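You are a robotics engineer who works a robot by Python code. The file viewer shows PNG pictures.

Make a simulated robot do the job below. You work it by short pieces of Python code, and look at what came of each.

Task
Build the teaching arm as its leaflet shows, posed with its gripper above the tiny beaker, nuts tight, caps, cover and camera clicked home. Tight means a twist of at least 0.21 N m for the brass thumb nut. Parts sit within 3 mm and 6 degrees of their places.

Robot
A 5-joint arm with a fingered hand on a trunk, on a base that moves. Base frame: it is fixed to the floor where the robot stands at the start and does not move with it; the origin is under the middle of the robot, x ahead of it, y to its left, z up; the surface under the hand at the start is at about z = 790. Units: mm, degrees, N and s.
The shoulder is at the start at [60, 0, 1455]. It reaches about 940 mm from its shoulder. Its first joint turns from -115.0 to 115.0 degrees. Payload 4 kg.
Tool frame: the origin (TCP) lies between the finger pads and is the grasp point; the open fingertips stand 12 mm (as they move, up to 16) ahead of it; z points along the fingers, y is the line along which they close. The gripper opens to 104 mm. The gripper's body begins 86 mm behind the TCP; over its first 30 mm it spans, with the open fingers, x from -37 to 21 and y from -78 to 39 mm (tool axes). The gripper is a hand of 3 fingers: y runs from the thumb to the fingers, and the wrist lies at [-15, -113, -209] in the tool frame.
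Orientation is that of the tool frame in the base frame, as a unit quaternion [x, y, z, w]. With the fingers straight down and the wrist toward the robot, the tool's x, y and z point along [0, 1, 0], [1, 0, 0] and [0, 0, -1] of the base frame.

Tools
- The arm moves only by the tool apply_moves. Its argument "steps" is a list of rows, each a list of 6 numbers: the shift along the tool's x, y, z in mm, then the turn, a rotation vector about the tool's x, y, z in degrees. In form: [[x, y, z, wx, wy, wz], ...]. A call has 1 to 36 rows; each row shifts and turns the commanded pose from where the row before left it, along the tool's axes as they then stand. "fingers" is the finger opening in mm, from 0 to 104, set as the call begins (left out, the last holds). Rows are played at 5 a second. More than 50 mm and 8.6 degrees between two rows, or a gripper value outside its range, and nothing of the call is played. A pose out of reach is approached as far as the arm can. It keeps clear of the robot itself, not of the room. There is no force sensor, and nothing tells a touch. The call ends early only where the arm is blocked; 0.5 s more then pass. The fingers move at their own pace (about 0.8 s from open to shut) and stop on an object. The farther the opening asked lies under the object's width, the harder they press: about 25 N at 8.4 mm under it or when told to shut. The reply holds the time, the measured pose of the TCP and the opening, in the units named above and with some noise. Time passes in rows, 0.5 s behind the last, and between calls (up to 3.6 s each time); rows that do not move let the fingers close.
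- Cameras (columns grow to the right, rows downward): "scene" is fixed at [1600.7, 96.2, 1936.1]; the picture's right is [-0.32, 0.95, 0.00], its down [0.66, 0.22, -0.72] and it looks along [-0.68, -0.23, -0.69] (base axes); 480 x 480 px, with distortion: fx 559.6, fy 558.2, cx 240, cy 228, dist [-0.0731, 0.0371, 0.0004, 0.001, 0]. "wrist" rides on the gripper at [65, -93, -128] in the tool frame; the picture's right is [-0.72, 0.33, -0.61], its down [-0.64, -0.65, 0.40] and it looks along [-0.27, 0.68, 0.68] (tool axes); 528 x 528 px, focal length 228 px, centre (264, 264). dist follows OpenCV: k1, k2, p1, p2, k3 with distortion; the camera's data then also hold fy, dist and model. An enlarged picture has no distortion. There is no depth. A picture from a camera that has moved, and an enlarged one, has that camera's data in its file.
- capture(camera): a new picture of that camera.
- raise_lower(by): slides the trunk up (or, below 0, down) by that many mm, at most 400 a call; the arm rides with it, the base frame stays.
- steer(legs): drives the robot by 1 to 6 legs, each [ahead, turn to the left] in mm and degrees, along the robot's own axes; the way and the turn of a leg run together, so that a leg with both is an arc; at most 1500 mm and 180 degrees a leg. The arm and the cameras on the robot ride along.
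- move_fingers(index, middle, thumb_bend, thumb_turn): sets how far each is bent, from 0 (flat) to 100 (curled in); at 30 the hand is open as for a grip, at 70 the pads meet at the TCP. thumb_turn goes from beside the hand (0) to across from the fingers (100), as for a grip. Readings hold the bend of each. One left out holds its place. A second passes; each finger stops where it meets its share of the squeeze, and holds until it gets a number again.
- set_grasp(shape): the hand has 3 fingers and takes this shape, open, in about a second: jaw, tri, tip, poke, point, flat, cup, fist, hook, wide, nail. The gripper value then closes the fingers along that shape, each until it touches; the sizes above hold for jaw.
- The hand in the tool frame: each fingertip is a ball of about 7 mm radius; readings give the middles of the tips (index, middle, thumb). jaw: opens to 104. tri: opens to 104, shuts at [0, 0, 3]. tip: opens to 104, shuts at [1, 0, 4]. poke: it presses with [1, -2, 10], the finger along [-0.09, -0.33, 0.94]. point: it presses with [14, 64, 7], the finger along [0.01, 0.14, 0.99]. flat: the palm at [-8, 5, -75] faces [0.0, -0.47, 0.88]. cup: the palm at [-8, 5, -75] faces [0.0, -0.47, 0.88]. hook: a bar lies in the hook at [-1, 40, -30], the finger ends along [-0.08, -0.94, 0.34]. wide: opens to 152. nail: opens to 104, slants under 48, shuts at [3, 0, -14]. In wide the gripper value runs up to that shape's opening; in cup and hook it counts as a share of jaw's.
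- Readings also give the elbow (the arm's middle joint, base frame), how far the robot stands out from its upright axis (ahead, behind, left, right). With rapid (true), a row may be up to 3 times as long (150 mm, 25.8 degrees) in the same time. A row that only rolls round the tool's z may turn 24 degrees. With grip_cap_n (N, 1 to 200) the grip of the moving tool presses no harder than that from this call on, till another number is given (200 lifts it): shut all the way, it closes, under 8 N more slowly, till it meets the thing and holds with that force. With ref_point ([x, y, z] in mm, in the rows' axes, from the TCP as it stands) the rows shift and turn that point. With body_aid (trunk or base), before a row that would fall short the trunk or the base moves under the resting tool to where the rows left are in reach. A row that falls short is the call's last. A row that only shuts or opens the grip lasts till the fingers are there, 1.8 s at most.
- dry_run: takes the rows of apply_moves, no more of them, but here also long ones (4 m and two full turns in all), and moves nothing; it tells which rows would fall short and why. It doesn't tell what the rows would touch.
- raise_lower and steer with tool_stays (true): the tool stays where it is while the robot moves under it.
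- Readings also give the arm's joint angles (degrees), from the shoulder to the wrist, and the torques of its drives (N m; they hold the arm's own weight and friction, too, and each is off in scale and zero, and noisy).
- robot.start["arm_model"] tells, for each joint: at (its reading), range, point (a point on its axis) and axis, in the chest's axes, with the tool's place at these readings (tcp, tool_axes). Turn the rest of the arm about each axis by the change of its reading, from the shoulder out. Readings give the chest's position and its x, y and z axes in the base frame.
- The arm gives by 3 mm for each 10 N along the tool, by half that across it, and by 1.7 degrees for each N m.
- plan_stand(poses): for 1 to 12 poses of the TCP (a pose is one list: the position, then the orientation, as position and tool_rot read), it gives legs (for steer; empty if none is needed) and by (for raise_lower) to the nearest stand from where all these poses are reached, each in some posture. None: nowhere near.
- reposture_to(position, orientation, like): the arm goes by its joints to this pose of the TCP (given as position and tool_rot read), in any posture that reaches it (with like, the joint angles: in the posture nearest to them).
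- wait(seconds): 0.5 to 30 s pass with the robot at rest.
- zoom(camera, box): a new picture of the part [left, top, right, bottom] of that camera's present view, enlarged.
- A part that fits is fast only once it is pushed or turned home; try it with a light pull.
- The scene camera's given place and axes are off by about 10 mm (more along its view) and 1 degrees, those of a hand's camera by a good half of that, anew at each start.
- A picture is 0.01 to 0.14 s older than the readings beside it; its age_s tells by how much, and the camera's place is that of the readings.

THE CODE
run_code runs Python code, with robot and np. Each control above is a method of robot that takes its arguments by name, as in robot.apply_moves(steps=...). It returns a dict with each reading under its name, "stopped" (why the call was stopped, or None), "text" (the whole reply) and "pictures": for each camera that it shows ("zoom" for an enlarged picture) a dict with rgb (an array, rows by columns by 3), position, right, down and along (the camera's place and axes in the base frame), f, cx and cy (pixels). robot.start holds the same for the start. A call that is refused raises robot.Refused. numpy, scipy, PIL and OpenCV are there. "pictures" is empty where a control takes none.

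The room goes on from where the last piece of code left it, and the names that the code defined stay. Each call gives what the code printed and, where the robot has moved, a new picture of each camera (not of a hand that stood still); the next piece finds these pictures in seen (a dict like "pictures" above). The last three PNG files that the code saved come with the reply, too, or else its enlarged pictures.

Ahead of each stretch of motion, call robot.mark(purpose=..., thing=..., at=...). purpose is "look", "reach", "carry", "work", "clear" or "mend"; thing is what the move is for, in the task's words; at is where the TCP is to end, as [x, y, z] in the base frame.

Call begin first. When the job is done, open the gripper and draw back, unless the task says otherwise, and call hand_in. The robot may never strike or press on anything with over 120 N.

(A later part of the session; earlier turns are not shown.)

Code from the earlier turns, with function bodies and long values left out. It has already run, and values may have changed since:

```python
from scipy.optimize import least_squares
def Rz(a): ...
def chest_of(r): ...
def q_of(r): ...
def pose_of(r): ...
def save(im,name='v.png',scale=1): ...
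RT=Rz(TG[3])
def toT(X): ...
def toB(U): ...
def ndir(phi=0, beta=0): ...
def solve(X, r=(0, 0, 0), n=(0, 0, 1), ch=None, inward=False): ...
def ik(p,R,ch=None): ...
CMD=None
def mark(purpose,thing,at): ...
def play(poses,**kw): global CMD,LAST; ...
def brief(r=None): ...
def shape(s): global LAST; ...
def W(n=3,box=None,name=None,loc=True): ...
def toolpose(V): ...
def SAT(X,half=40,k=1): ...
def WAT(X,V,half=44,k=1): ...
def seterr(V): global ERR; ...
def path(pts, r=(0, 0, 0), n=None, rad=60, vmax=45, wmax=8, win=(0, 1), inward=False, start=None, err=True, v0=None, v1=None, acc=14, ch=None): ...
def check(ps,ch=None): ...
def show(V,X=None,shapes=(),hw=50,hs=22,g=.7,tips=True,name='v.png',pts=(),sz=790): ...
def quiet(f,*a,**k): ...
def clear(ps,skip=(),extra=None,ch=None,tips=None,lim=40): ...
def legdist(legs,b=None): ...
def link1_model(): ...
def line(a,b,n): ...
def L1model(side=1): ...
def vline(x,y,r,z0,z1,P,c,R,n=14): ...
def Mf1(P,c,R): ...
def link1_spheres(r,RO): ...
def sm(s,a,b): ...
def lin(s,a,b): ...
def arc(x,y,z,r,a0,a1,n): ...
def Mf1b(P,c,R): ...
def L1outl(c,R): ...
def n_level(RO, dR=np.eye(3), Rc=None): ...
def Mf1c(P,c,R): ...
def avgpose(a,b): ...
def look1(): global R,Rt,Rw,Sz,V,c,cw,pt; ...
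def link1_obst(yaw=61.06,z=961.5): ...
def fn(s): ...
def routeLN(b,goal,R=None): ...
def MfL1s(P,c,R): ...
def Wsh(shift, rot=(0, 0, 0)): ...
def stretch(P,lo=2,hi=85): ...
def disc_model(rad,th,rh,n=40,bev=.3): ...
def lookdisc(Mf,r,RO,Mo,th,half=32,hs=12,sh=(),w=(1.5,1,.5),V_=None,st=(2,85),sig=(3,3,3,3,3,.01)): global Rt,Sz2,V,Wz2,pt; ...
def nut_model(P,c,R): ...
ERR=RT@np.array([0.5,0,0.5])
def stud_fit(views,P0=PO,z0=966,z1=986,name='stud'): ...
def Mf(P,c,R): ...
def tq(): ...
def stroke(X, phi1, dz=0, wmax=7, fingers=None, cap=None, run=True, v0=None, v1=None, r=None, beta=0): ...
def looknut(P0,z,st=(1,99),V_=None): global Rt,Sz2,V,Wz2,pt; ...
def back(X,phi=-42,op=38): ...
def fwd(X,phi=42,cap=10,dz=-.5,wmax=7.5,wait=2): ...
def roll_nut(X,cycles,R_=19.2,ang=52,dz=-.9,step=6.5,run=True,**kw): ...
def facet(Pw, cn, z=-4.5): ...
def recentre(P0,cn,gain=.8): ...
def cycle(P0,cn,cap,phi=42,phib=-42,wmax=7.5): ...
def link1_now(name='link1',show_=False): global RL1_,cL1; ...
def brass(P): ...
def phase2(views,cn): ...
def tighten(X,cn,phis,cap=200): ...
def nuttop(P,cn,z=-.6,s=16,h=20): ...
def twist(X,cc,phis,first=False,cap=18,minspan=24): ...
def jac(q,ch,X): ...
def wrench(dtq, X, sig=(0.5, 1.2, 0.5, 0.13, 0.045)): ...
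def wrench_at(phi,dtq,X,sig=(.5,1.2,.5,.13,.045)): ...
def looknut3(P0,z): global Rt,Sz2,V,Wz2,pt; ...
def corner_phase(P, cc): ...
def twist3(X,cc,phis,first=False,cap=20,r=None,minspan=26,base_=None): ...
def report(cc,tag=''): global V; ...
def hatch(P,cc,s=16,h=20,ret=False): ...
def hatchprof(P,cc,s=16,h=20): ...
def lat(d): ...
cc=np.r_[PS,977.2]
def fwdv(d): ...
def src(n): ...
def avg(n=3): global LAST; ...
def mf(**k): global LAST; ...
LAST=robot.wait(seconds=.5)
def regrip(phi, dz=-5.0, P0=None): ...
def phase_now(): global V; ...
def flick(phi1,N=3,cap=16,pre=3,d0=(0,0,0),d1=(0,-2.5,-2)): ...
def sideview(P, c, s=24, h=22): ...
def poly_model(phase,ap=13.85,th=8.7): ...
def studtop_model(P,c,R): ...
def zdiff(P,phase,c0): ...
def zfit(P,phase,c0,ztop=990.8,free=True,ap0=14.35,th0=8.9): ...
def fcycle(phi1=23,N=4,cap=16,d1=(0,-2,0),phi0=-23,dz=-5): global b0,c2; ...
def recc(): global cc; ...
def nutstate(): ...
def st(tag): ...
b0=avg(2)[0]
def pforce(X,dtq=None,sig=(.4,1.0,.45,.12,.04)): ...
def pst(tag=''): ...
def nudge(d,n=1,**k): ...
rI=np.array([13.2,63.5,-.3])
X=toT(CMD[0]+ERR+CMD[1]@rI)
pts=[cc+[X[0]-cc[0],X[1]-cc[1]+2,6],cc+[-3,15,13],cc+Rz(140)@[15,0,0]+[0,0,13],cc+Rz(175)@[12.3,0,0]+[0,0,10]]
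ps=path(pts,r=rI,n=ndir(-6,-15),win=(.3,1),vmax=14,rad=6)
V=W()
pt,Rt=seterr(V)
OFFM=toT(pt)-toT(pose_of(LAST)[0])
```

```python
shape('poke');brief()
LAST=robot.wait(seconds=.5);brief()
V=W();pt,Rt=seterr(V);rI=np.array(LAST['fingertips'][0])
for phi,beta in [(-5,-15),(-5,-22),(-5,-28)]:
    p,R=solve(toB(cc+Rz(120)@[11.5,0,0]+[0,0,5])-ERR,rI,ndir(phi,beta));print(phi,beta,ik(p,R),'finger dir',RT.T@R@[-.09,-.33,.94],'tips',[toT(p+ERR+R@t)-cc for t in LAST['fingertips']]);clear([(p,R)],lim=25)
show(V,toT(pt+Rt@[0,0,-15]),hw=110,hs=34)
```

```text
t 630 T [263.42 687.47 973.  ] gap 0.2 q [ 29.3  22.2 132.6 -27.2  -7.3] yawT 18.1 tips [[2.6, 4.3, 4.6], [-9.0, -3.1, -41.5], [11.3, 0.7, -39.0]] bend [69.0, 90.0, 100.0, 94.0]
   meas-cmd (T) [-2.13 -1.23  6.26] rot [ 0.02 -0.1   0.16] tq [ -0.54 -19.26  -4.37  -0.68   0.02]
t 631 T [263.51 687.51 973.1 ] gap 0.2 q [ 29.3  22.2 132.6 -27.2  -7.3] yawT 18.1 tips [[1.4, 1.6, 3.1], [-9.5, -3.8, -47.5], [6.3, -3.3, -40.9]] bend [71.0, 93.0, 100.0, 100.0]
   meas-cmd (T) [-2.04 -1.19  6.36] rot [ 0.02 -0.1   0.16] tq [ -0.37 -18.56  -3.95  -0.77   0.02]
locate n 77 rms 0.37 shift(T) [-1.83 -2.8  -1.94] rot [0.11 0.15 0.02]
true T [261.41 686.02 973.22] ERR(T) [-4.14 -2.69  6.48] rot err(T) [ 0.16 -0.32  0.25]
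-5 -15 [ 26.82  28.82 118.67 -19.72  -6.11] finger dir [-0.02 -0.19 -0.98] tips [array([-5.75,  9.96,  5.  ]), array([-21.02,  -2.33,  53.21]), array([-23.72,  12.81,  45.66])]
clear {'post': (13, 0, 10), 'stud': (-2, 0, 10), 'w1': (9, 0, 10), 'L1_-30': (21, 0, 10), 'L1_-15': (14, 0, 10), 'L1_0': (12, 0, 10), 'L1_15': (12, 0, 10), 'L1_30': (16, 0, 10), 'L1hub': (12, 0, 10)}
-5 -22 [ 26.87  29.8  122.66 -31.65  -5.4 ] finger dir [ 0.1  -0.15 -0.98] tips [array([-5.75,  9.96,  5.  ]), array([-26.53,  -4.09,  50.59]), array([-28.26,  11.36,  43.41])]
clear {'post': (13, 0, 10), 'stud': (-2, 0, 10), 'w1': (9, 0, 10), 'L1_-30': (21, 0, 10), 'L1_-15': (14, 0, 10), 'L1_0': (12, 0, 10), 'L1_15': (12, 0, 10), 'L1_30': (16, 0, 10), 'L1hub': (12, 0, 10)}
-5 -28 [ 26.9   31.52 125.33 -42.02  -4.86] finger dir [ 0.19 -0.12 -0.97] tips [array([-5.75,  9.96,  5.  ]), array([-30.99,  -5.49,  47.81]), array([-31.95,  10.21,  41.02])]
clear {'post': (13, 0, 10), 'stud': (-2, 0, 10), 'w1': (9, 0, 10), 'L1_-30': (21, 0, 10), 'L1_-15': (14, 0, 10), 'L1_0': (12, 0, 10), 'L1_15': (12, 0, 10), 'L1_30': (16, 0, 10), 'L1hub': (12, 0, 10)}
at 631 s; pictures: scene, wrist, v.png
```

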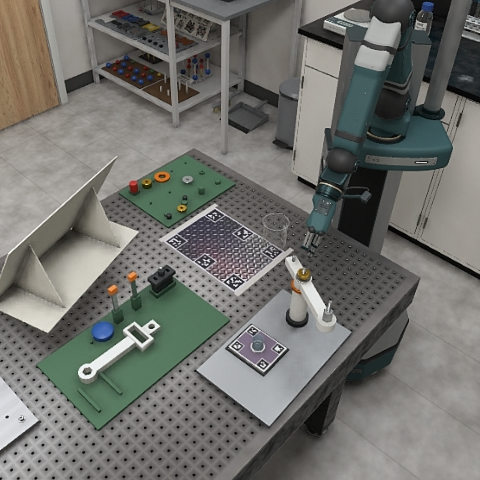

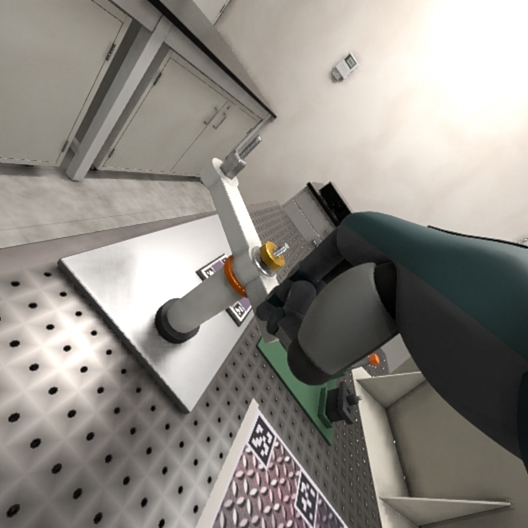

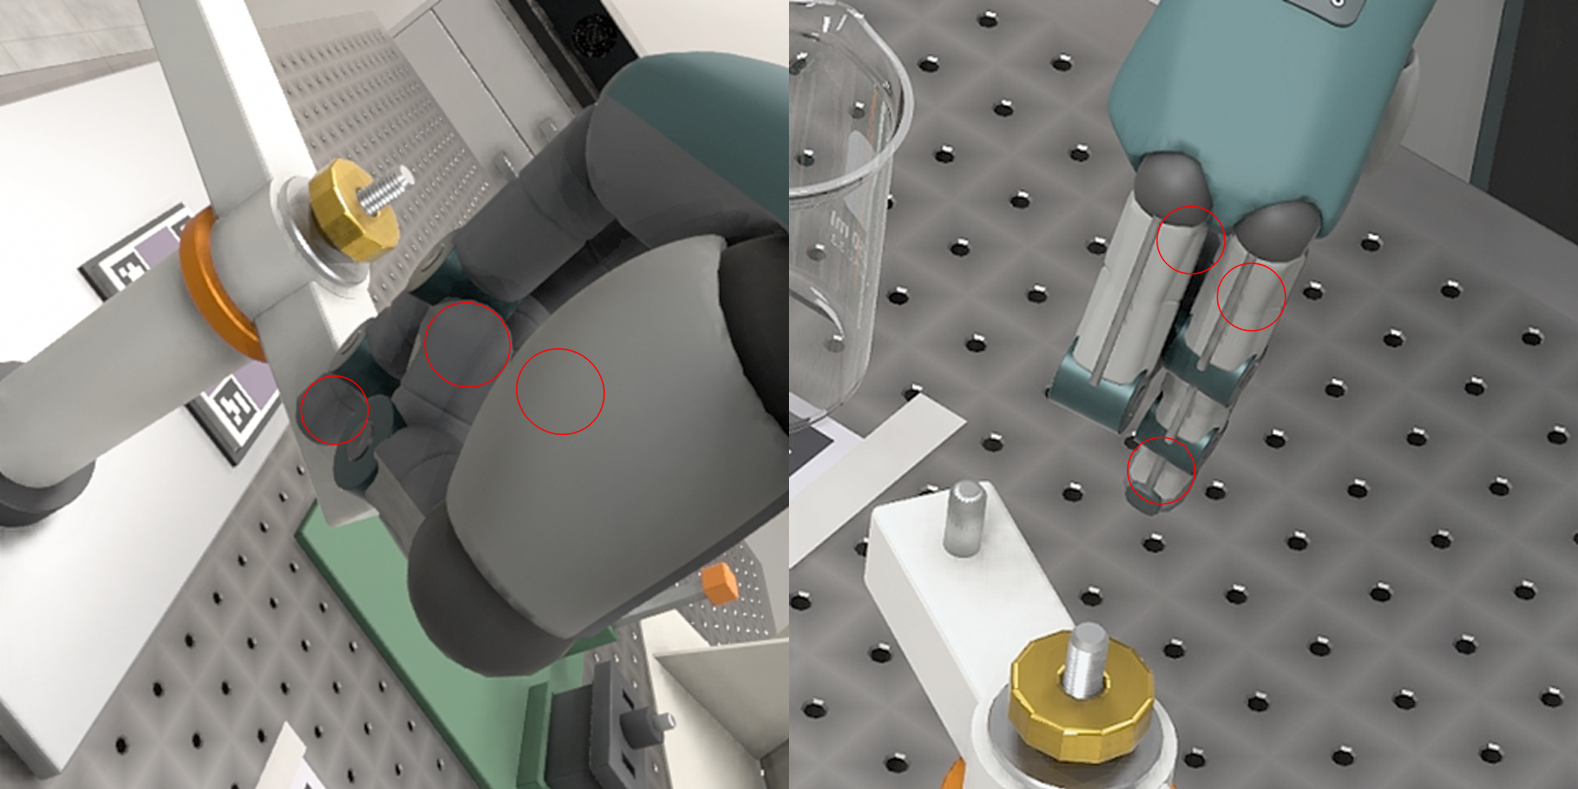

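```python
rI=np.array([1.2,1.0,3.0])
pts=[cc+[-45,-5,12],cc+Rz(180)@[12.5,0,0]+[0,0,12]]
ps=path(pts,r=rI,n=ndir(0,-20),vmax=24,rad=20)
clear(ps,lim=20,skip=('stud','post','w1'));check(ps)
mark('reach','brass thumb nut',ps[-1][0]+ERR)
play(ps)
V=W();pt,Rt=seterr(V);OFFM=toT(pt)-toT(pose_of(LAST)[0]);print('tip',toT(pt+Rt@np.array(LAST['fingertips'][0]))-cc);brief()
a,b=show(V,cc+[0,0,4],hw=60,hs=22)
```

```text
clear {}
rows 6 q range [ 27.72  23.55 123.43 -27.98  -7.11] [ 29.13  27.55 131.98 -27.24   0.  ] ok
locate n 53 rms 0.42 shift(T) [-2.8  -2.04 -0.45] rot [ 0.03 -0.04 -0.11]
true T [314.86 716.13 990.71] ERR(T) [-3.84 -1.59  5.81] rot err(T) [ 0.16 -0.05  0.05]
tip [-11.67   1.44  11.45]
t 632 T [316.15 719.22 992.5 ] gap 0.2 q [ 27.9  26.4 123.9 -27.3   0.1] yawT 13.4 tips [[1.4, 1.6, 3.1], [-9.5, -3.8, -47.5], [6.3, -3.3, -40.9]] bend [71.0, 93.0, 100.0, 100.0]
   meas-cmd (T) [-2.55  1.5   7.61] rot [ 0.14 -0.07  0.04] tq [  0.14 -21.23  -4.75  -0.74   0.  ]
at 632 s; pictures: scene, wrist, v.png
```

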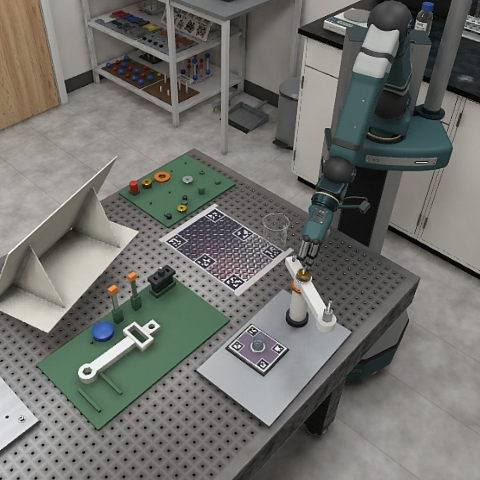

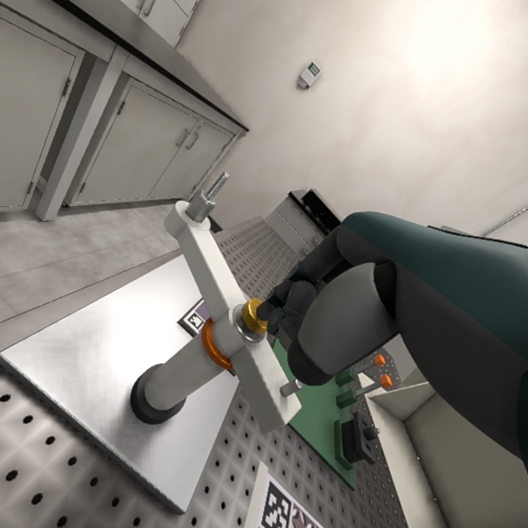

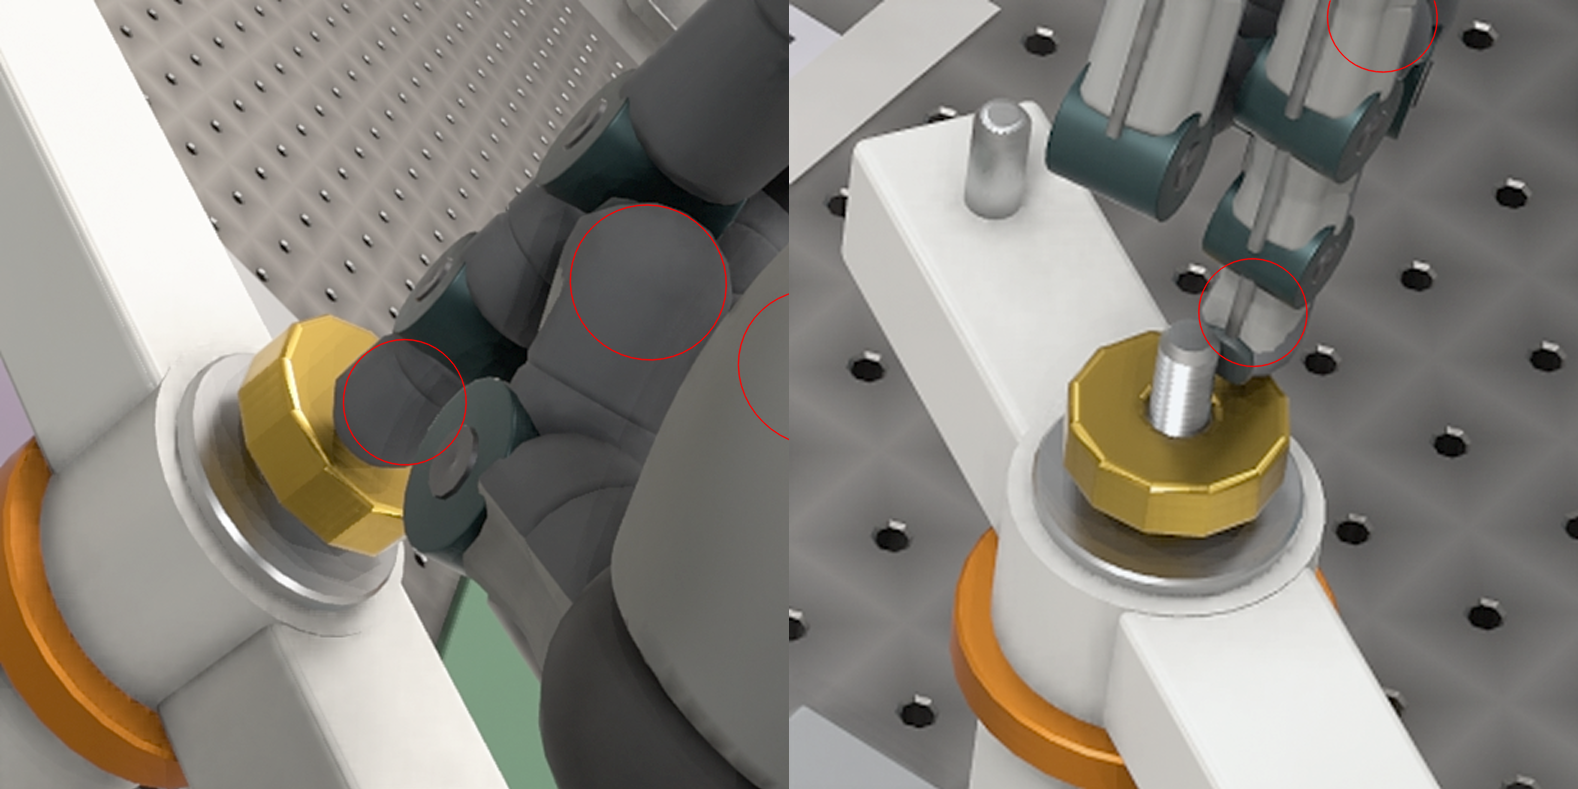

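```python
b0=tq()*.5+.5*np.array([-.25,-21.2,-4.75,-.72,0])
mark('work','brass thumb nut',CMD[0]+ERR+RT@[1,0,-10])
nudge([.6,0,-7],2);F,t=pst('touch')
for k in range(4):
    nudge([.3,0,-4],1);F,t=pst(k)
    if F[2]<-24 or np.hypot(*t[:2])>13.6 or t[2]<1.5: break
V=quiet(W);show(V,cc+[0,0,4],hw=60,hs=22)
```

```text
touch tip r 10.8 b 174 z 6.2 F [ 2.7  1.6 -7.7] +- [2.3 0.8 2.2] Mz -0.020 [1.4, 1.6, 3.1] [71.0, 93.0, 100.0, 100.0] tq [ -0.25 -15.9   -2.25  -0.02   0.01]
0 tip r 10.7 b 174 z 6.0 F [ 10.1   4.1 -21. ] +- [2.3 0.8 2.2] Mz -0.056 [1.4, 1.6, 3.1] [71.0, 93.0, 100.0, 100.0] tq [ -0.85 -10.45  -1.2    1.21  -0.1 ]
1 tip r 13.2 b 176 z 4.4 F [ 16.2   5.1 -32.4] +- [2.3 0.8 2.2] Mz -0.082 [1.9, -0.5, 3.1] [71.0, 93.0, 100.0, 100.0] tq [-0.41 -4.91  0.32  2.17 -0.21]
at 634 s; pictures: scene, wrist, v.png
```

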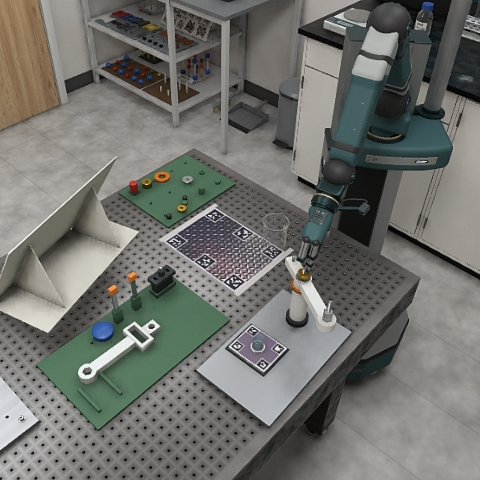

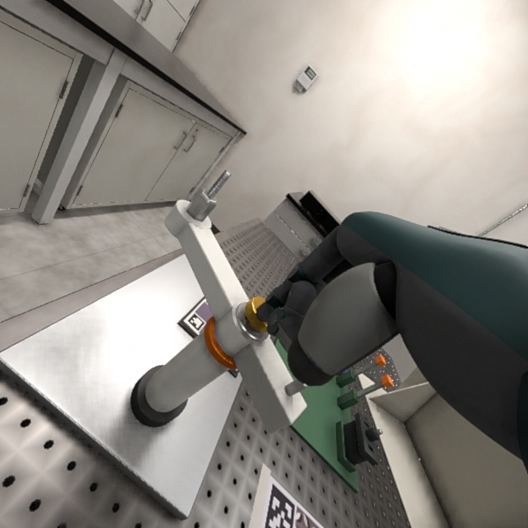

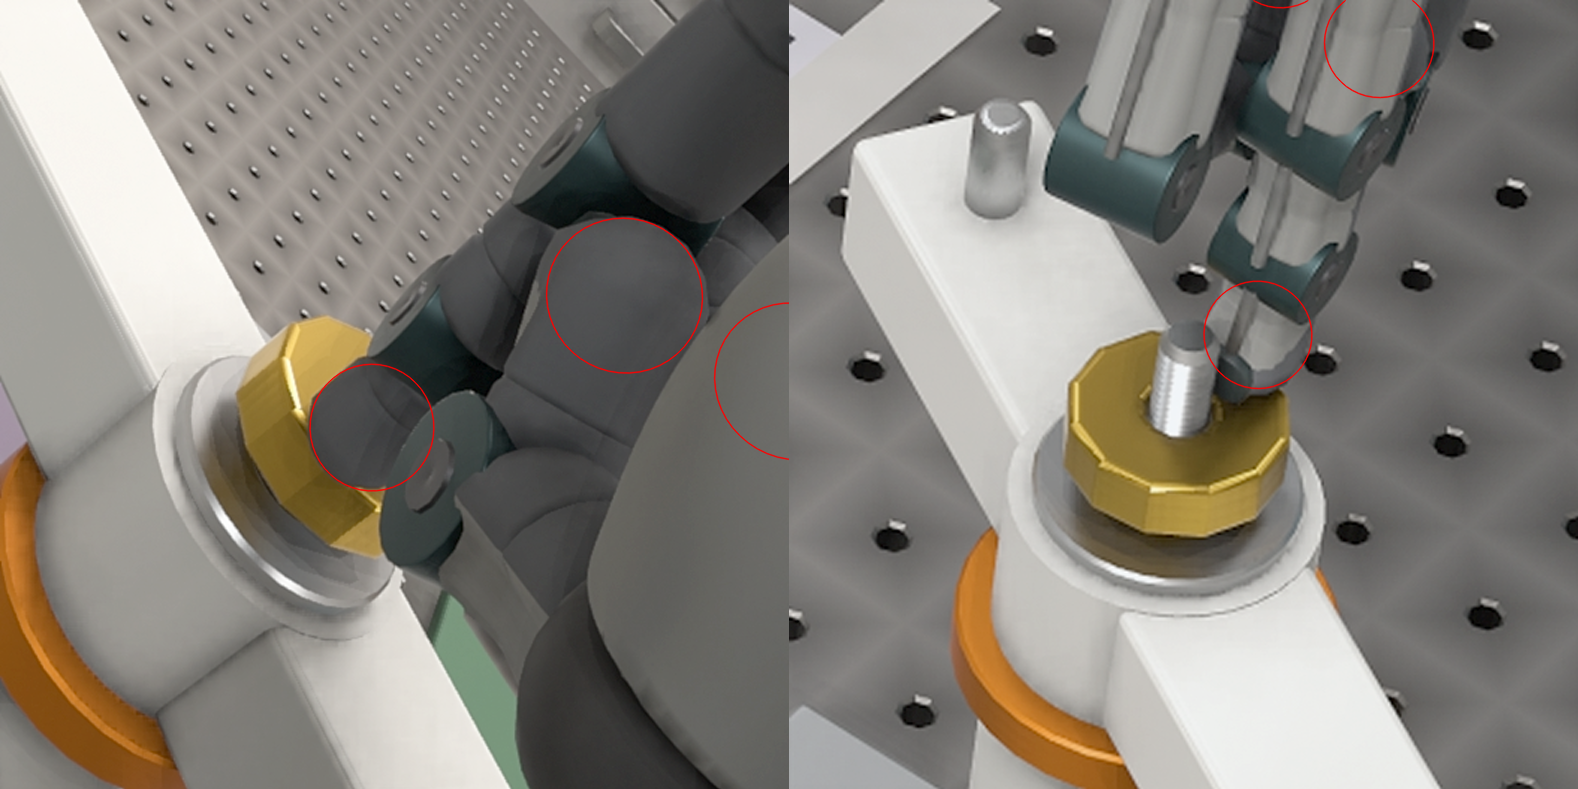

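```python
PH0=corner_phase(SAT(toB(cc),14,3),cc);print('phase',PH0)
Xc=toT(CMD[0]+ERR+CMD[1]@rI)-cc;print('cmd tip',Xc)
def crank(b0_,b1_,R_=11,step=30,zc=None,bias=(2.6,.8)):
    Xc=toT(CMD[0]+ERR+CMD[1]@rI)-cc;zc=Xc[2] if zc is None else zc;N=int(round(abs(b1_-b0_)/step));n=CMD[1].T@[0,0,-1.]
    ps=[CMD]+[solve(toB(cc+Rz(b)@[R_,0,0]+[-bias[0],-bias[1],zc])-ERR,rI,n) for b in np.linspace(b0_,b1_,N+1)[1:]]
    play(ps)
crank(165,15);F,t=pst('end')
V=quiet(W);a,b=show(V,cc+[0,0,4],hw=60,hs=22);brief()
save(np.hstack([nuttop(SAT(toB(cc),14,3),cc),nuttop(WAT(toB(cc),V,32,2),cc)]),'n.png')
```

```text
phase 24.5
cmd tip [-11.01   1.1   -3.67]
end tip r 11.1 b 160 z 6.8 F [ 20.9  -0.9 -28.3] +- [2.2 0.8 2.3] Mz -0.069 [4.4, -11.0, -1.4] [74.0, 93.0, 100.0, 100.0] tq [ 3.3  -7.99 -2.54  0.53 -0.51]
t 635 T [331.02 721.62 988.  ] gap 0.2 q [ 28.1  29.  120.7 -26.9   0.4] yawT 13.1 tips [[4.4, -11.0, -1.4], [-9.5, -3.8, -47.5], [5.3, -5.0, -40.7]] bend [74.0, 93.0, 100.0, 100.0]
   meas-cmd (T) [-7.91  2.95 18.11] rot [ 0.29 -0.36  0.13] tq [ 3.3  -7.99 -2.54  0.53 -0.51]
at 635 s; pictures: scene, wrist, v.png, n.png
```

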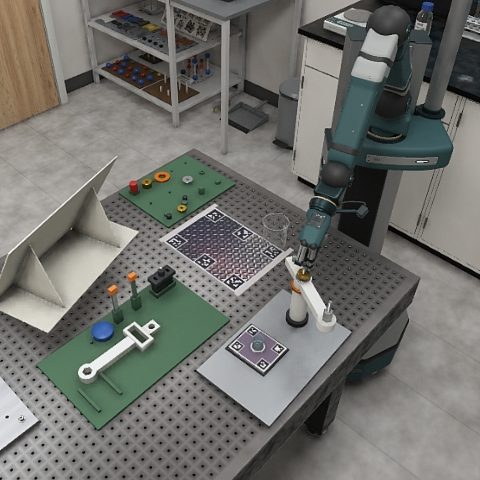

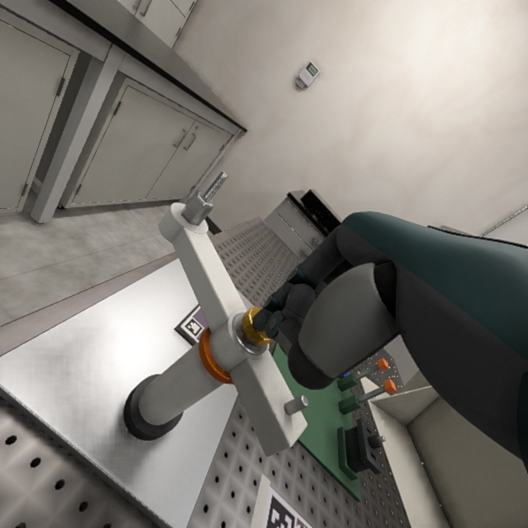

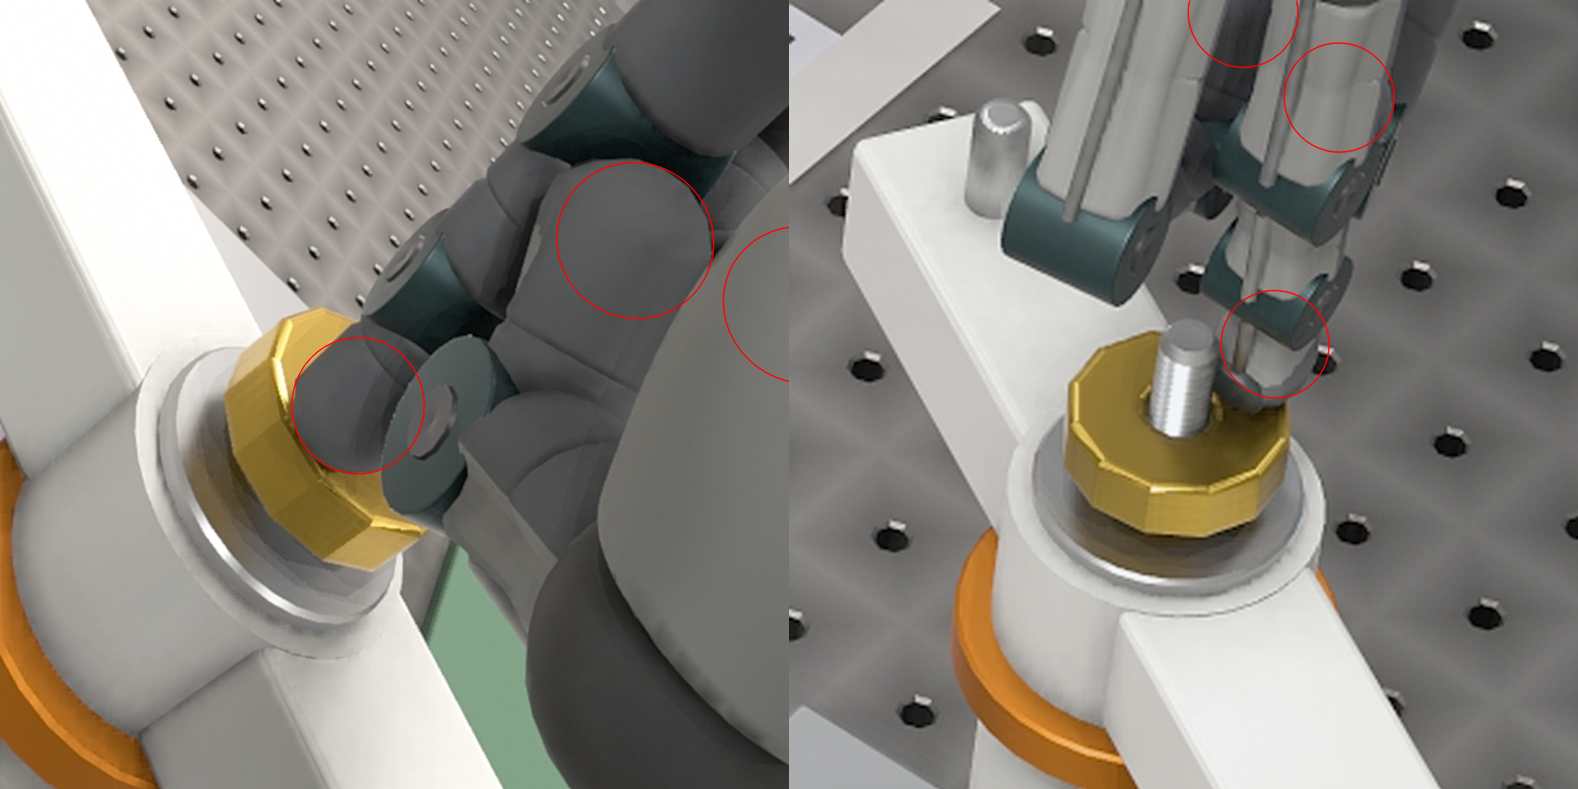

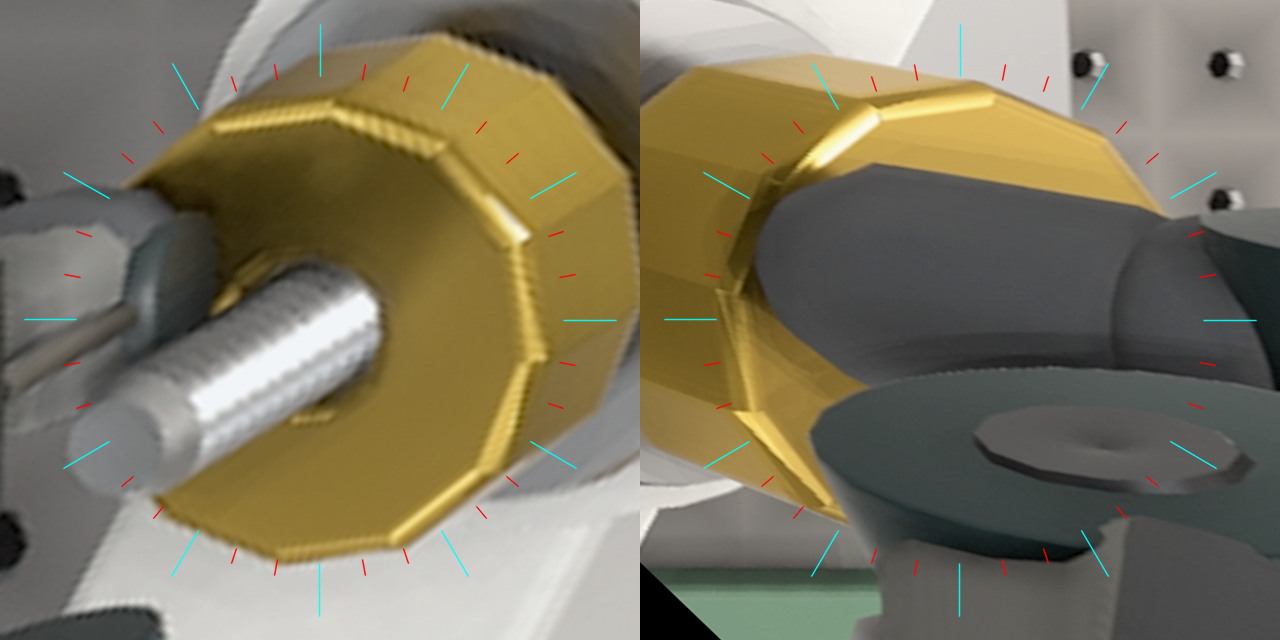

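```python
Xc=toT(CMD[0]+ERR+CMD[1]@rI)-cc;print(Xc)
pts=[cc+[-8,3,2],cc+[-14,2,13],cc+Rz(225)@[16,0,0]+[0,0,13],cc+Rz(3)@[1.5,-12.6,13]]
ps=path(pts,r=rI,n=ndir(8,3),win=(.3,1),vmax=14,rad=7)
clear(ps,lim=20,skip=('stud','post','w1'));check(ps)
mark('reach','brass thumb nut',ps[-1][0]+ERR)
play(ps)
V=W();pt,Rt=seterr(V);OFFM=toT(pt)-toT(pose_of(LAST)[0]);print('tip',toT(pt+Rt@np.array(LAST['fingertips'][0]))-cc);brief()
a,b=show(V,cc+[0,0,4],hw=60,hs=22)
```

```text
[ 8.03  2.05 -3.67]
clear {'L1_-30': (10, 0, 10), 'L1_-15': (4, 0, 10), 'L1_0': (4, 0, 10), 'L1_15': (4, 0, 10), 'L1_30': (13, 0, 10), 'L1hub': (4, 0, 10)}
rows 7 q range [ 28.26  27.05 105.37 -28.02  -0.07] [ 30.75  32.11 121.71   9.66  14.12] ok
locate n 115 rms 0.44 shift(T) [-1.33 -2.33 -0.35] rot [ 0.05  0.04 -0.09]
true T [330.39 703.28 991.88] ERR(T) [-3.44 -0.85  4.94] rot err(T) [ 0.14 -0.21  0.17]
tip [  5.72 -10.84  11.11]
t 637 T [331.14 705.22 992.3 ] gap 0.2 q [ 30.4  29.  106.6   9.5  14.3] yawT -0.2 tips [[2.0, 4.2, 4.0], [-9.5, -3.8, -47.5], [6.0, -3.1, -40.6]] bend [70.0, 93.0, 100.0, 100.0]
   meas-cmd (T) [-2.7   1.09  5.36] rot [ 0.19 -0.12  0.2 ] tq [  0.12 -23.64  -5.33  -0.48   0.02]
at 637 s; pictures: scene, wrist, v.png
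```

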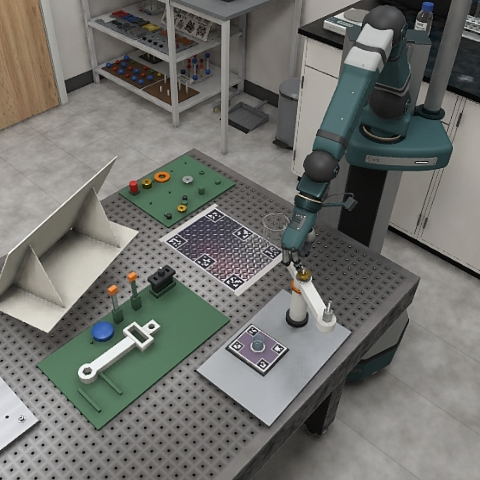

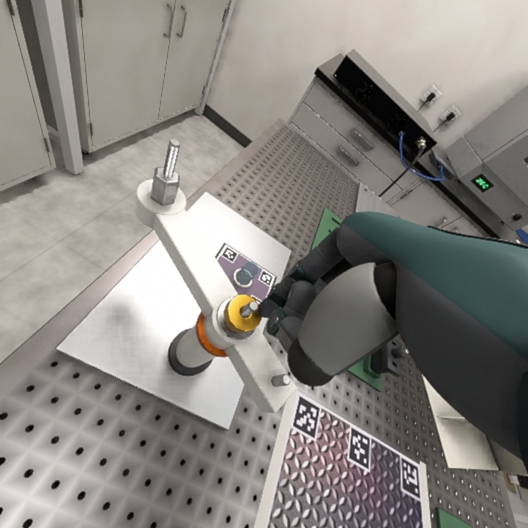

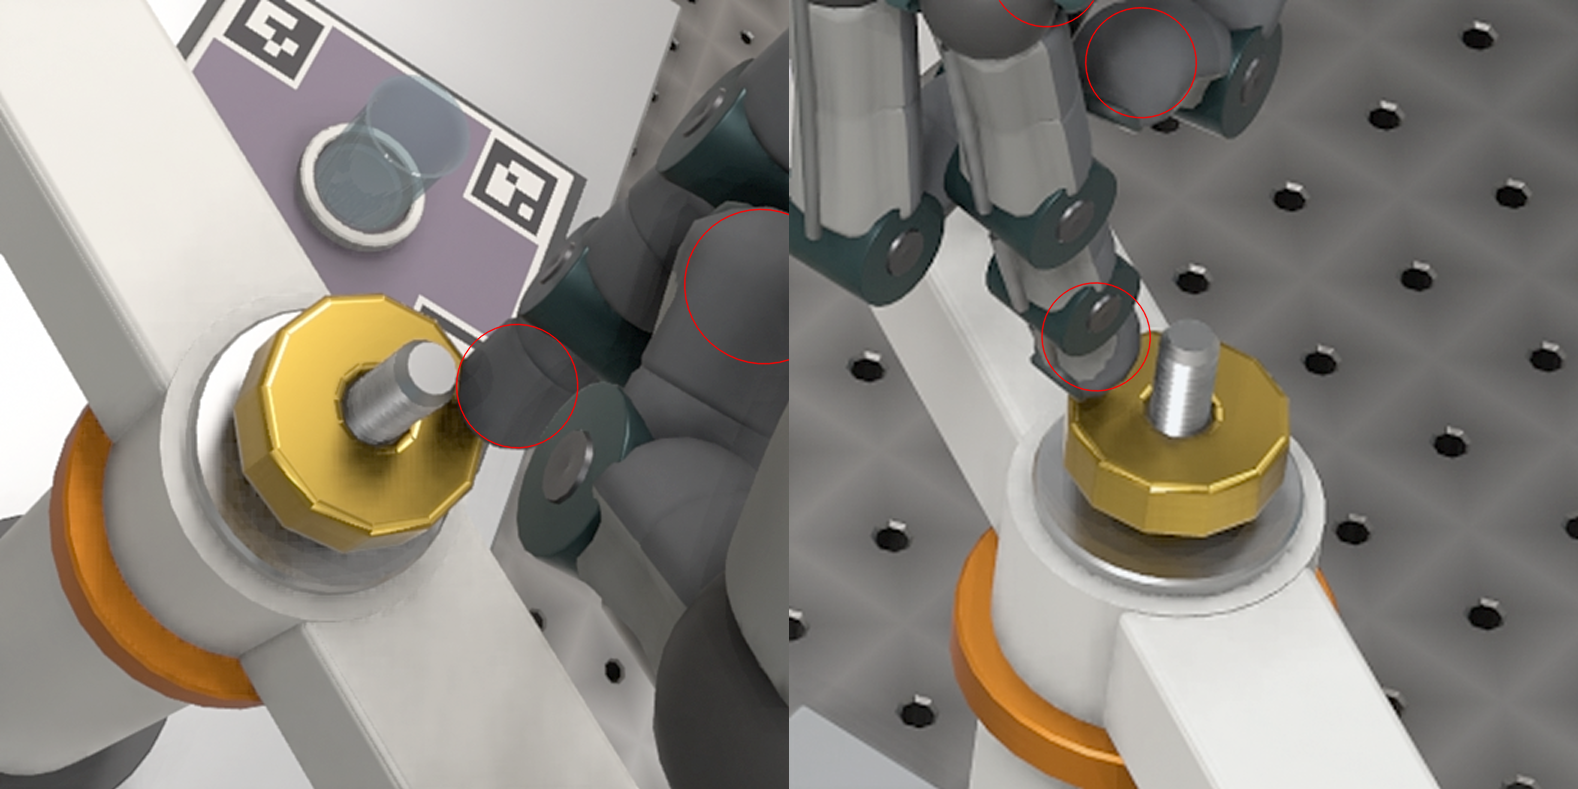

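```python
b0=tq()*.5+.5*np.array([-.25,-23.4,-5.1,-.55,0])
mark('work','brass thumb nut',CMD[0]+ERR+RT@[-10,-1,-4])
def ph_():
    global V
    V=quiet(W);return corner_phase(WAT(toB(cc),V,32,2),cc)
print('phase',ph_())
nudge([-4.5,-1.3,-2.6],2);F,t=pst('touch')
for k in range(5):
    nudge([-2.0,0,-2.8],1);F,t=pst(k);print('     phase',ph_())
    if F[0]<-24 or F[2]<-48 or np.hypot(*t[:2])>14.2 or t[2]<3: break
show(V,cc+[0,0,4],hw=60,hs=22)
```

```text
phase 24.0
touch tip r 13.7 b -93 z 9.6 F [ 0.1  0.3 -0.1] +- [1.1 0.6 1.8] Mz 0.000 [2.3, 0.8, 3.3] [71.0, 93.0, 100.0, 100.0] tq [ -0.37 -22.78  -5.7   -0.48   0.  ]
0 tip r 13.0 b -99 z 8.7 F [-0.1  1.  -5.8] +- [1.1 0.6 1.8] Mz -0.003 [2.3, 0.8, 3.3] [70.0, 93.0, 100.0, 100.0] tq [ -0.65 -20.12  -3.09   0.11  -0.04]
     phase 26.0
1 tip r 13.1 b -95 z 8.5 F [  0.2   0.7 -15.5] +- [1.2 0.6 1.8] Mz 0.001 [2.0, 2.1, 3.6] [71.0, 93.0, 100.0, 100.0] tq [ -0.47 -12.56  -0.8    1.36  -0.17]
     phase 26.5
2 tip r 13.9 b -96 z 8.4 F [ -0.6   0.  -20.8] +- [1.2 0.6 1.8] Mz -0.009 [2.0, 2.1, 3.6] [70.0, 93.0, 100.0, 100.0] tq [-0.25 -9.68  1.85  2.19 -0.29]
     phase 26.0
3 tip r 13.1 b -115 z 7.9 F [ -2.8   0.2 -21.9] +- [1.2 0.6 1.8] Mz -0.035 [2.5, 0.1, 3.0] [71.0, 93.0, 100.0, 100.0] tq [-0.68 -7.9   2.59  2.79 -0.37]
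     phase 24.0
4 tip r 12.8 b -113 z 7.5 F [ -3.1   0.2 -31.8] +- [1.2 0.6 1.8] Mz -0.038 [2.2, 1.2, 3.7] [70.0, 93.0, 100.0, 100.0] tq [-0.83 -1.49  5.97  4.12 -0.54]
     phase 23.0
at 641 s; pictures: scene, wrist, v.png
```

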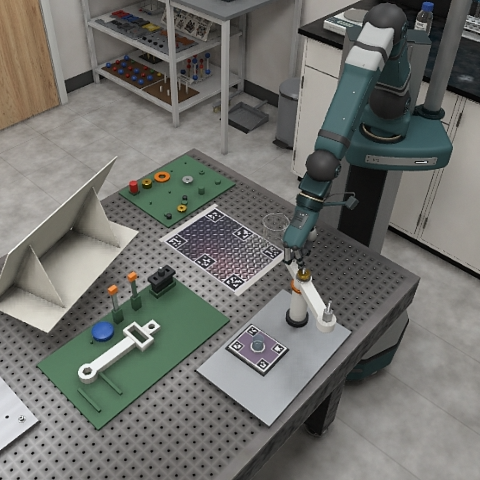

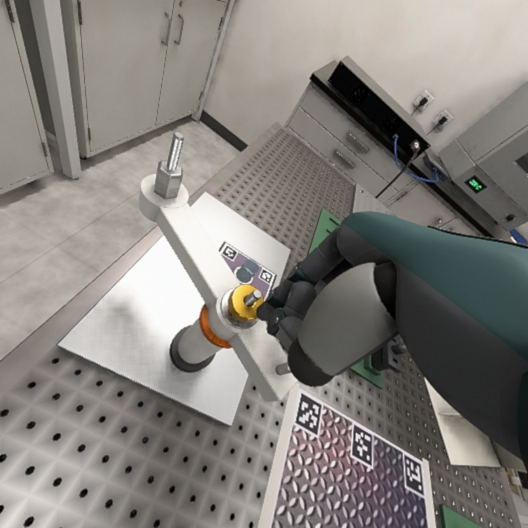

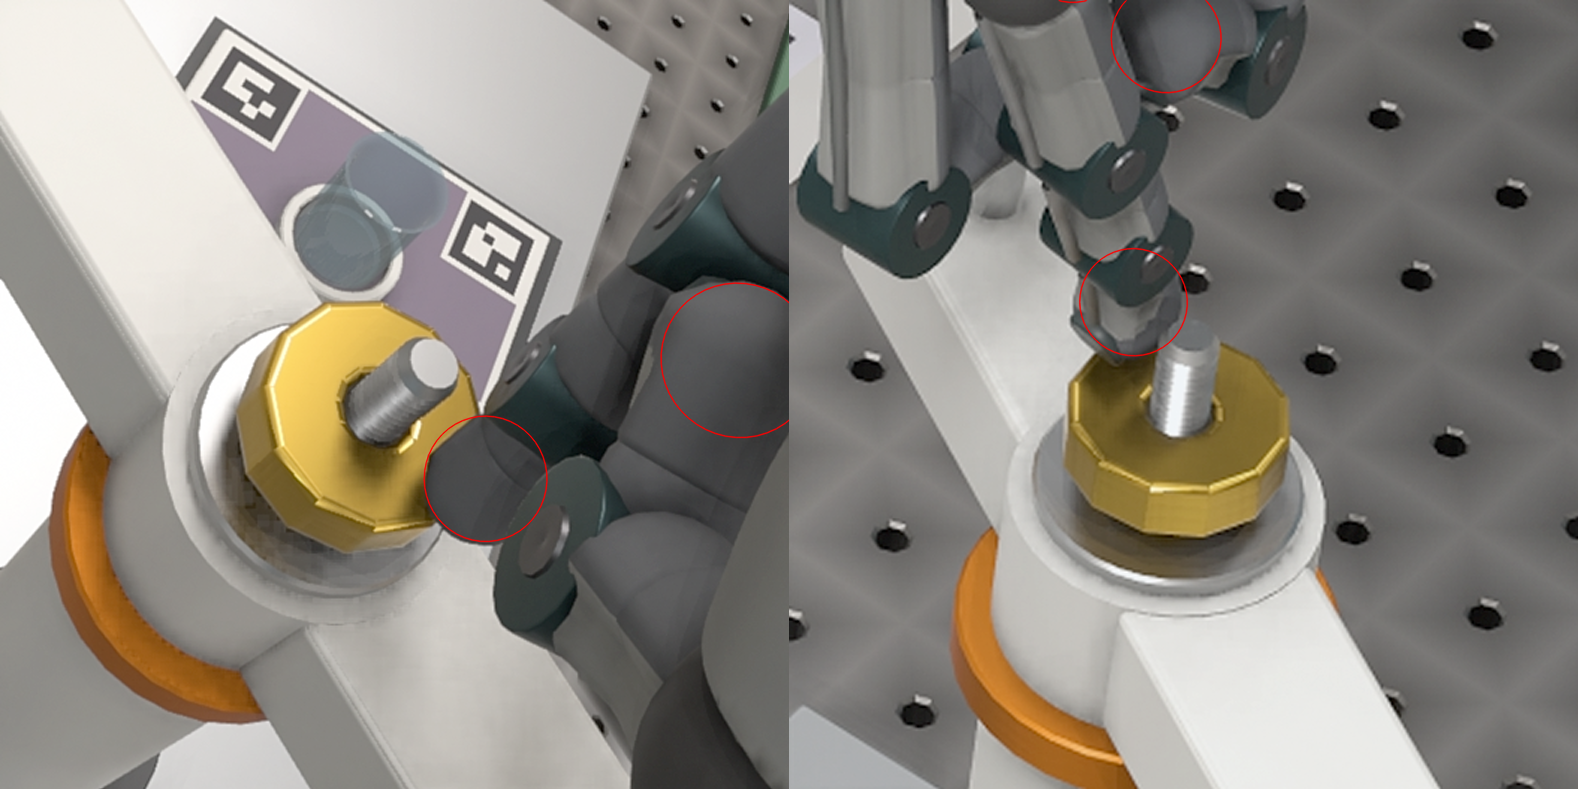

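```python
for k in range(3):
    nudge([-2.5,.6,-.5],1);F,t=pst(k);print('     phase',ph_(),'true tip',toT(toolpose(V)[0]+toolpose(V)[1]@np.array(LAST['fingertips'][0]))-cc)
    if F[0]<-24 or F[2]<-50 or np.hypot(*t[:2])>14.2 or t[2]<3 or t[0]<-8.5: break
show(V,cc+[0,0,4],hw=60,hs=22)
```

```text
0 tip r 13.4 b -114 z 7.6 F [ -2.4   1.5 -33. ] +- [1.2 0.6 1.9] Mz -0.037 [2.1, 2.6, 3.9] [70.0, 93.0, 100.0, 100.0] tq [-1.34 -0.58  5.73  4.11 -0.46]
     phase 23.5 true tip [ -5.85 -12.64   8.31]
1 tip r 13.5 b -116 z 7.9 F [ -3.3   2.9 -36.8] +- [1.2 0.7 1.9] Mz -0.058 [2.0, 3.6, 4.2] [69.0, 93.0, 100.0, 100.0] tq [-2.23  1.26  7.76  4.73 -0.47]
     phase 23.5 true tip [ -6.18 -12.89   8.71]
2 tip r 13.5 b -120 z 8.0 F [ -4.    3.  -38.4] +- [1.3 0.7 1.9] Mz -0.067 [2.1, 6.0, 5.3] [66.0, 93.0, 100.0, 100.0] tq [-2.24  3.07  8.13  5.25 -0.48]
     phase 23.5 true tip [ -6.43 -11.95   7.52]
at 643 s; pictures: scene, wrist, v.png
```

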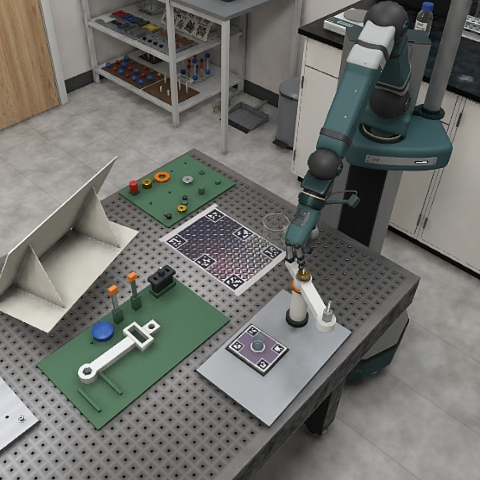

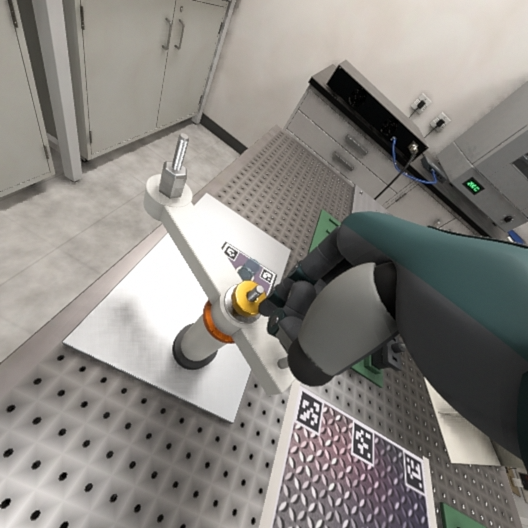

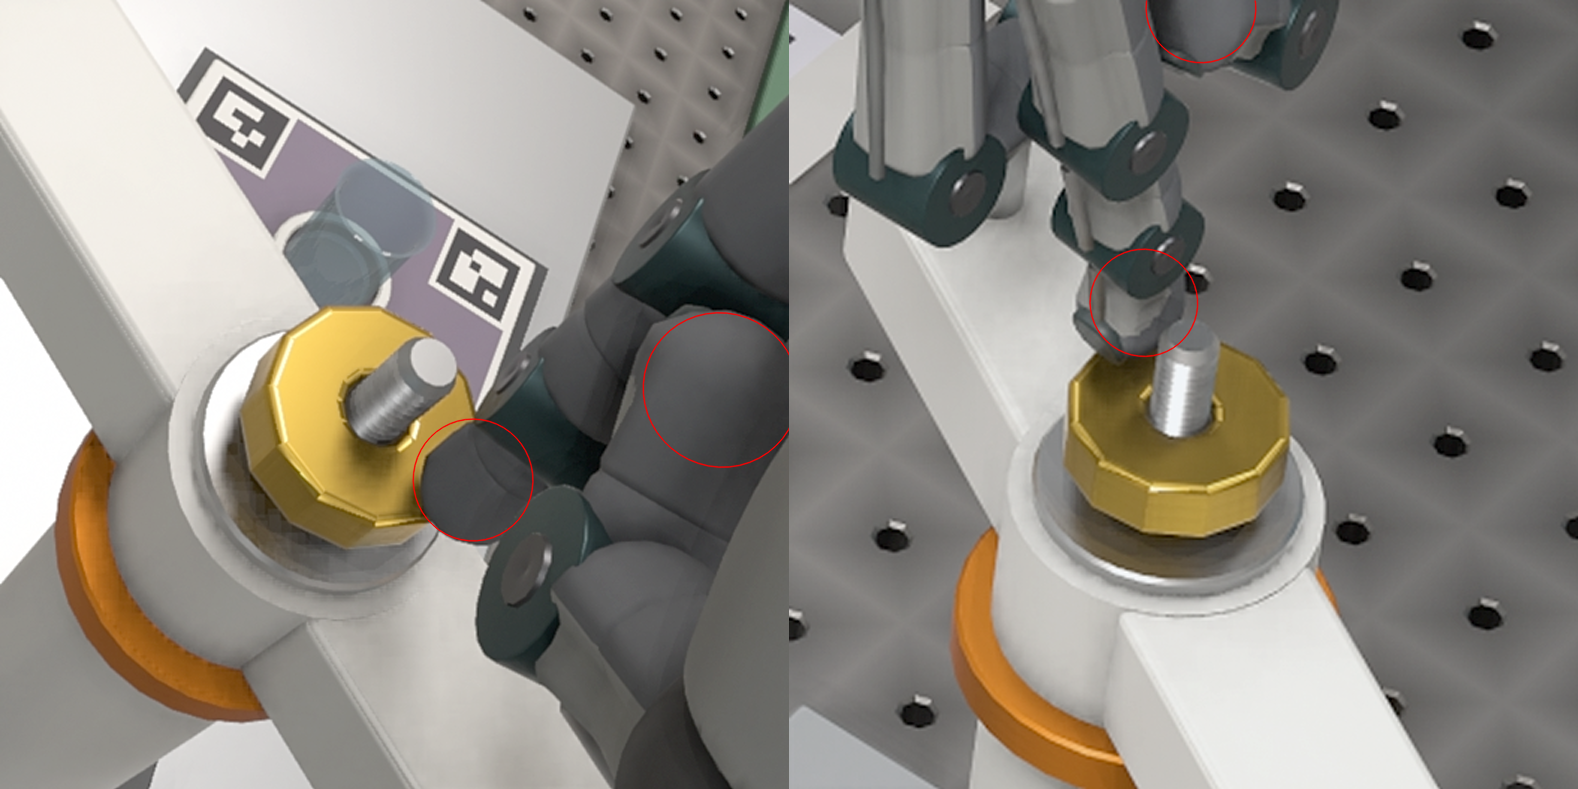

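```python
ch=chest_of(LAST);brief()
D=[([28.6,29.0,134.5,-44.5,-6.0],[-.54,9.4,2.79,2.14,-.21],[-1.7,13.7,0]),
   ([28.6,29.0,134.5,-44.5,-6.0],[-.48,6.22,1.65,1.43,-.17],[-4.5,12.4,0]),
   ([27.9,27.0,123.9,-27.8,.1],[-.36,16.3,5.07,2.9,-.21],[-8,1,0]),
   ([27.9,27.0,123.9,-27.8,.1],[-.8,10.76,3.55,1.94,-.1],[-7,1,0]),
   ([28.1,29.,120.7,-26.9,.4],[3.35,13.22,2.21,1.26,-.51],[-8,3,0]),
   (list(q_of(LAST)),list(tq()-b0),[-4.5,-12,0]),
   (list(q_of(LAST)),list(np.array([-0.83,-1.49,5.97,4.12,-0.54])-b0),[-4,-12,0]),
   (list(q_of(LAST)),list(np.array([-0.25,-9.68,1.85,2.19,-0.29])-b0),[0,-13,0])]
Js=[(jac(np.array(q),ch,toB(cc+x))@np.kron(np.eye(2),RT))[:,:3] for q,_,x in D]
for J in Js[::2]: print(J.round(3))
sig=np.array([.4,.8,.4,.12,.04])
def res(s,out=False):
    S=np.r_[1,s];R_=[];Fs=[]
    for J,(q,dt,x) in zip(Js,D):
        A=(J*S[:,None])/sig[:,None];F=np.linalg.lstsq(A,np.array(dt)/sig,rcond=None)[0];R_.append(A@F-np.array(dt)/sig);Fs.append(F)
    if out: return np.array(Fs),np.array(R_)
    return np.r_[np.concatenate(R_),(s-1)/.1]
o=least_squares(res,np.ones(4));print(o.x,np.sqrt(np.diag(np.linalg.inv(o.jac.T@o.jac))));print(res(o.x,True));print(res(np.ones(4),True))
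```

```text
t 644 T [316.74 704.   990.3 ] gap 0.2 q [ 30.2  27.1 111.3   4.7  14.6] yawT -0.4 tips [[2.1, 6.0, 5.3], [-9.5, -3.8, -47.5], [6.0, -3.1, -40.6]] bend [66.0, 93.0, 100.0, 100.0]
   meas-cmd (T) [ 4.9  -0.63 21.46] rot [ 0.88 -1.96 -0.01] tq [-2.24  3.07  8.13  5.25 -0.48]
[[ 0.16 -0.56 -0.  ]
 [-0.17 -0.04 -0.58]
 [-0.44 -0.1  -0.39]
 [-0.12 -0.03 -0.25]
 [ 0.02 -0.01  0.03]]
[[ 0.15 -0.56 -0.  ]
 [-0.17 -0.04 -0.57]
 [-0.45 -0.11 -0.39]
 [-0.16 -0.04 -0.18]
 [-0.    0.04  0.01]]
[[ 0.15 -0.56 -0.  ]
 [-0.17 -0.04 -0.57]
 [-0.44 -0.1  -0.38]
 [-0.16 -0.04 -0.17]
 [-0.    0.05  0.01]]
[[ 0.13 -0.56 -0.  ]
 [-0.17 -0.03 -0.57]
 [-0.45 -0.09 -0.39]
 [-0.21 -0.04 -0.12]
 [ 0.01  0.04  0.01]]
[1.29 0.78 0.88 0.98] [0.07 0.04 0.05 0.06]
(array([[  2.35,   1.37, -11.35],
       [  2.34,   1.46,  -8.14],
       [  5.79,   2.06, -23.87],
       [  3.1 ,   2.17, -15.49],
       [ 13.53,  -2.84, -21.61],
       [-11.91,   1.45, -32.1 ],
       [ -8.79,  -1.1 , -27.09],
       [ -3.98,  -0.7 , -17.62]]), array([[ 0.38, -1.83, -0.74,  0.59, -1.75],
       [ 0.09, -0.91, -0.35,  0.44, -0.47],
       [ 0.2 , -0.03, -0.16,  0.17,  0.28],
       [ 0.14, -0.1 , -0.32,  0.29,  0.21],
       [ 0.63, -0.05, -0.68,  0.67,  0.76],
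       [-0.55, -0.4 ,  0.96, -0.76, -0.97],
       [ 0.53, -0.02,  0.33,  0.11,  0.95],
       [ 0.14,  0.23, -0.65,  0.4 ,  0.28]]))
(array([[  4.26,   1.97, -11.59],
       [  3.58,   1.85,  -8.31],
       [ 16.87,   5.09, -32.87],
       [ 10.4 ,   4.14, -21.35],
       [ 20.73,  -0.66, -28.42],
       [ -2.13,   3.26, -40.42],
       [ -0.49,   0.45, -34.31],
       [  1.4 ,   0.35, -22.55]]), array([[ 0.3 , -4.3 , -0.99,  1.52, -1.35],
       [ 0.04, -2.6 , -0.59,  1.12, -0.22],
       [ 0.08, -0.61, -1.08,  1.  ,  0.11],
       [ 0.08, -0.51, -0.9 ,  0.83,  0.12],
       [ 0.29, -0.46, -1.36,  1.26,  0.34],
       [ 0.21, -3.92,  7.34, -4.05,  0.37],
       [ 1.15, -2.81,  5.66, -2.68,  2.01],
       [ 0.46, -1.31,  2.69, -1.32,  0.88]]))
at 643 s; pictures: none, as the robot has not moved
```

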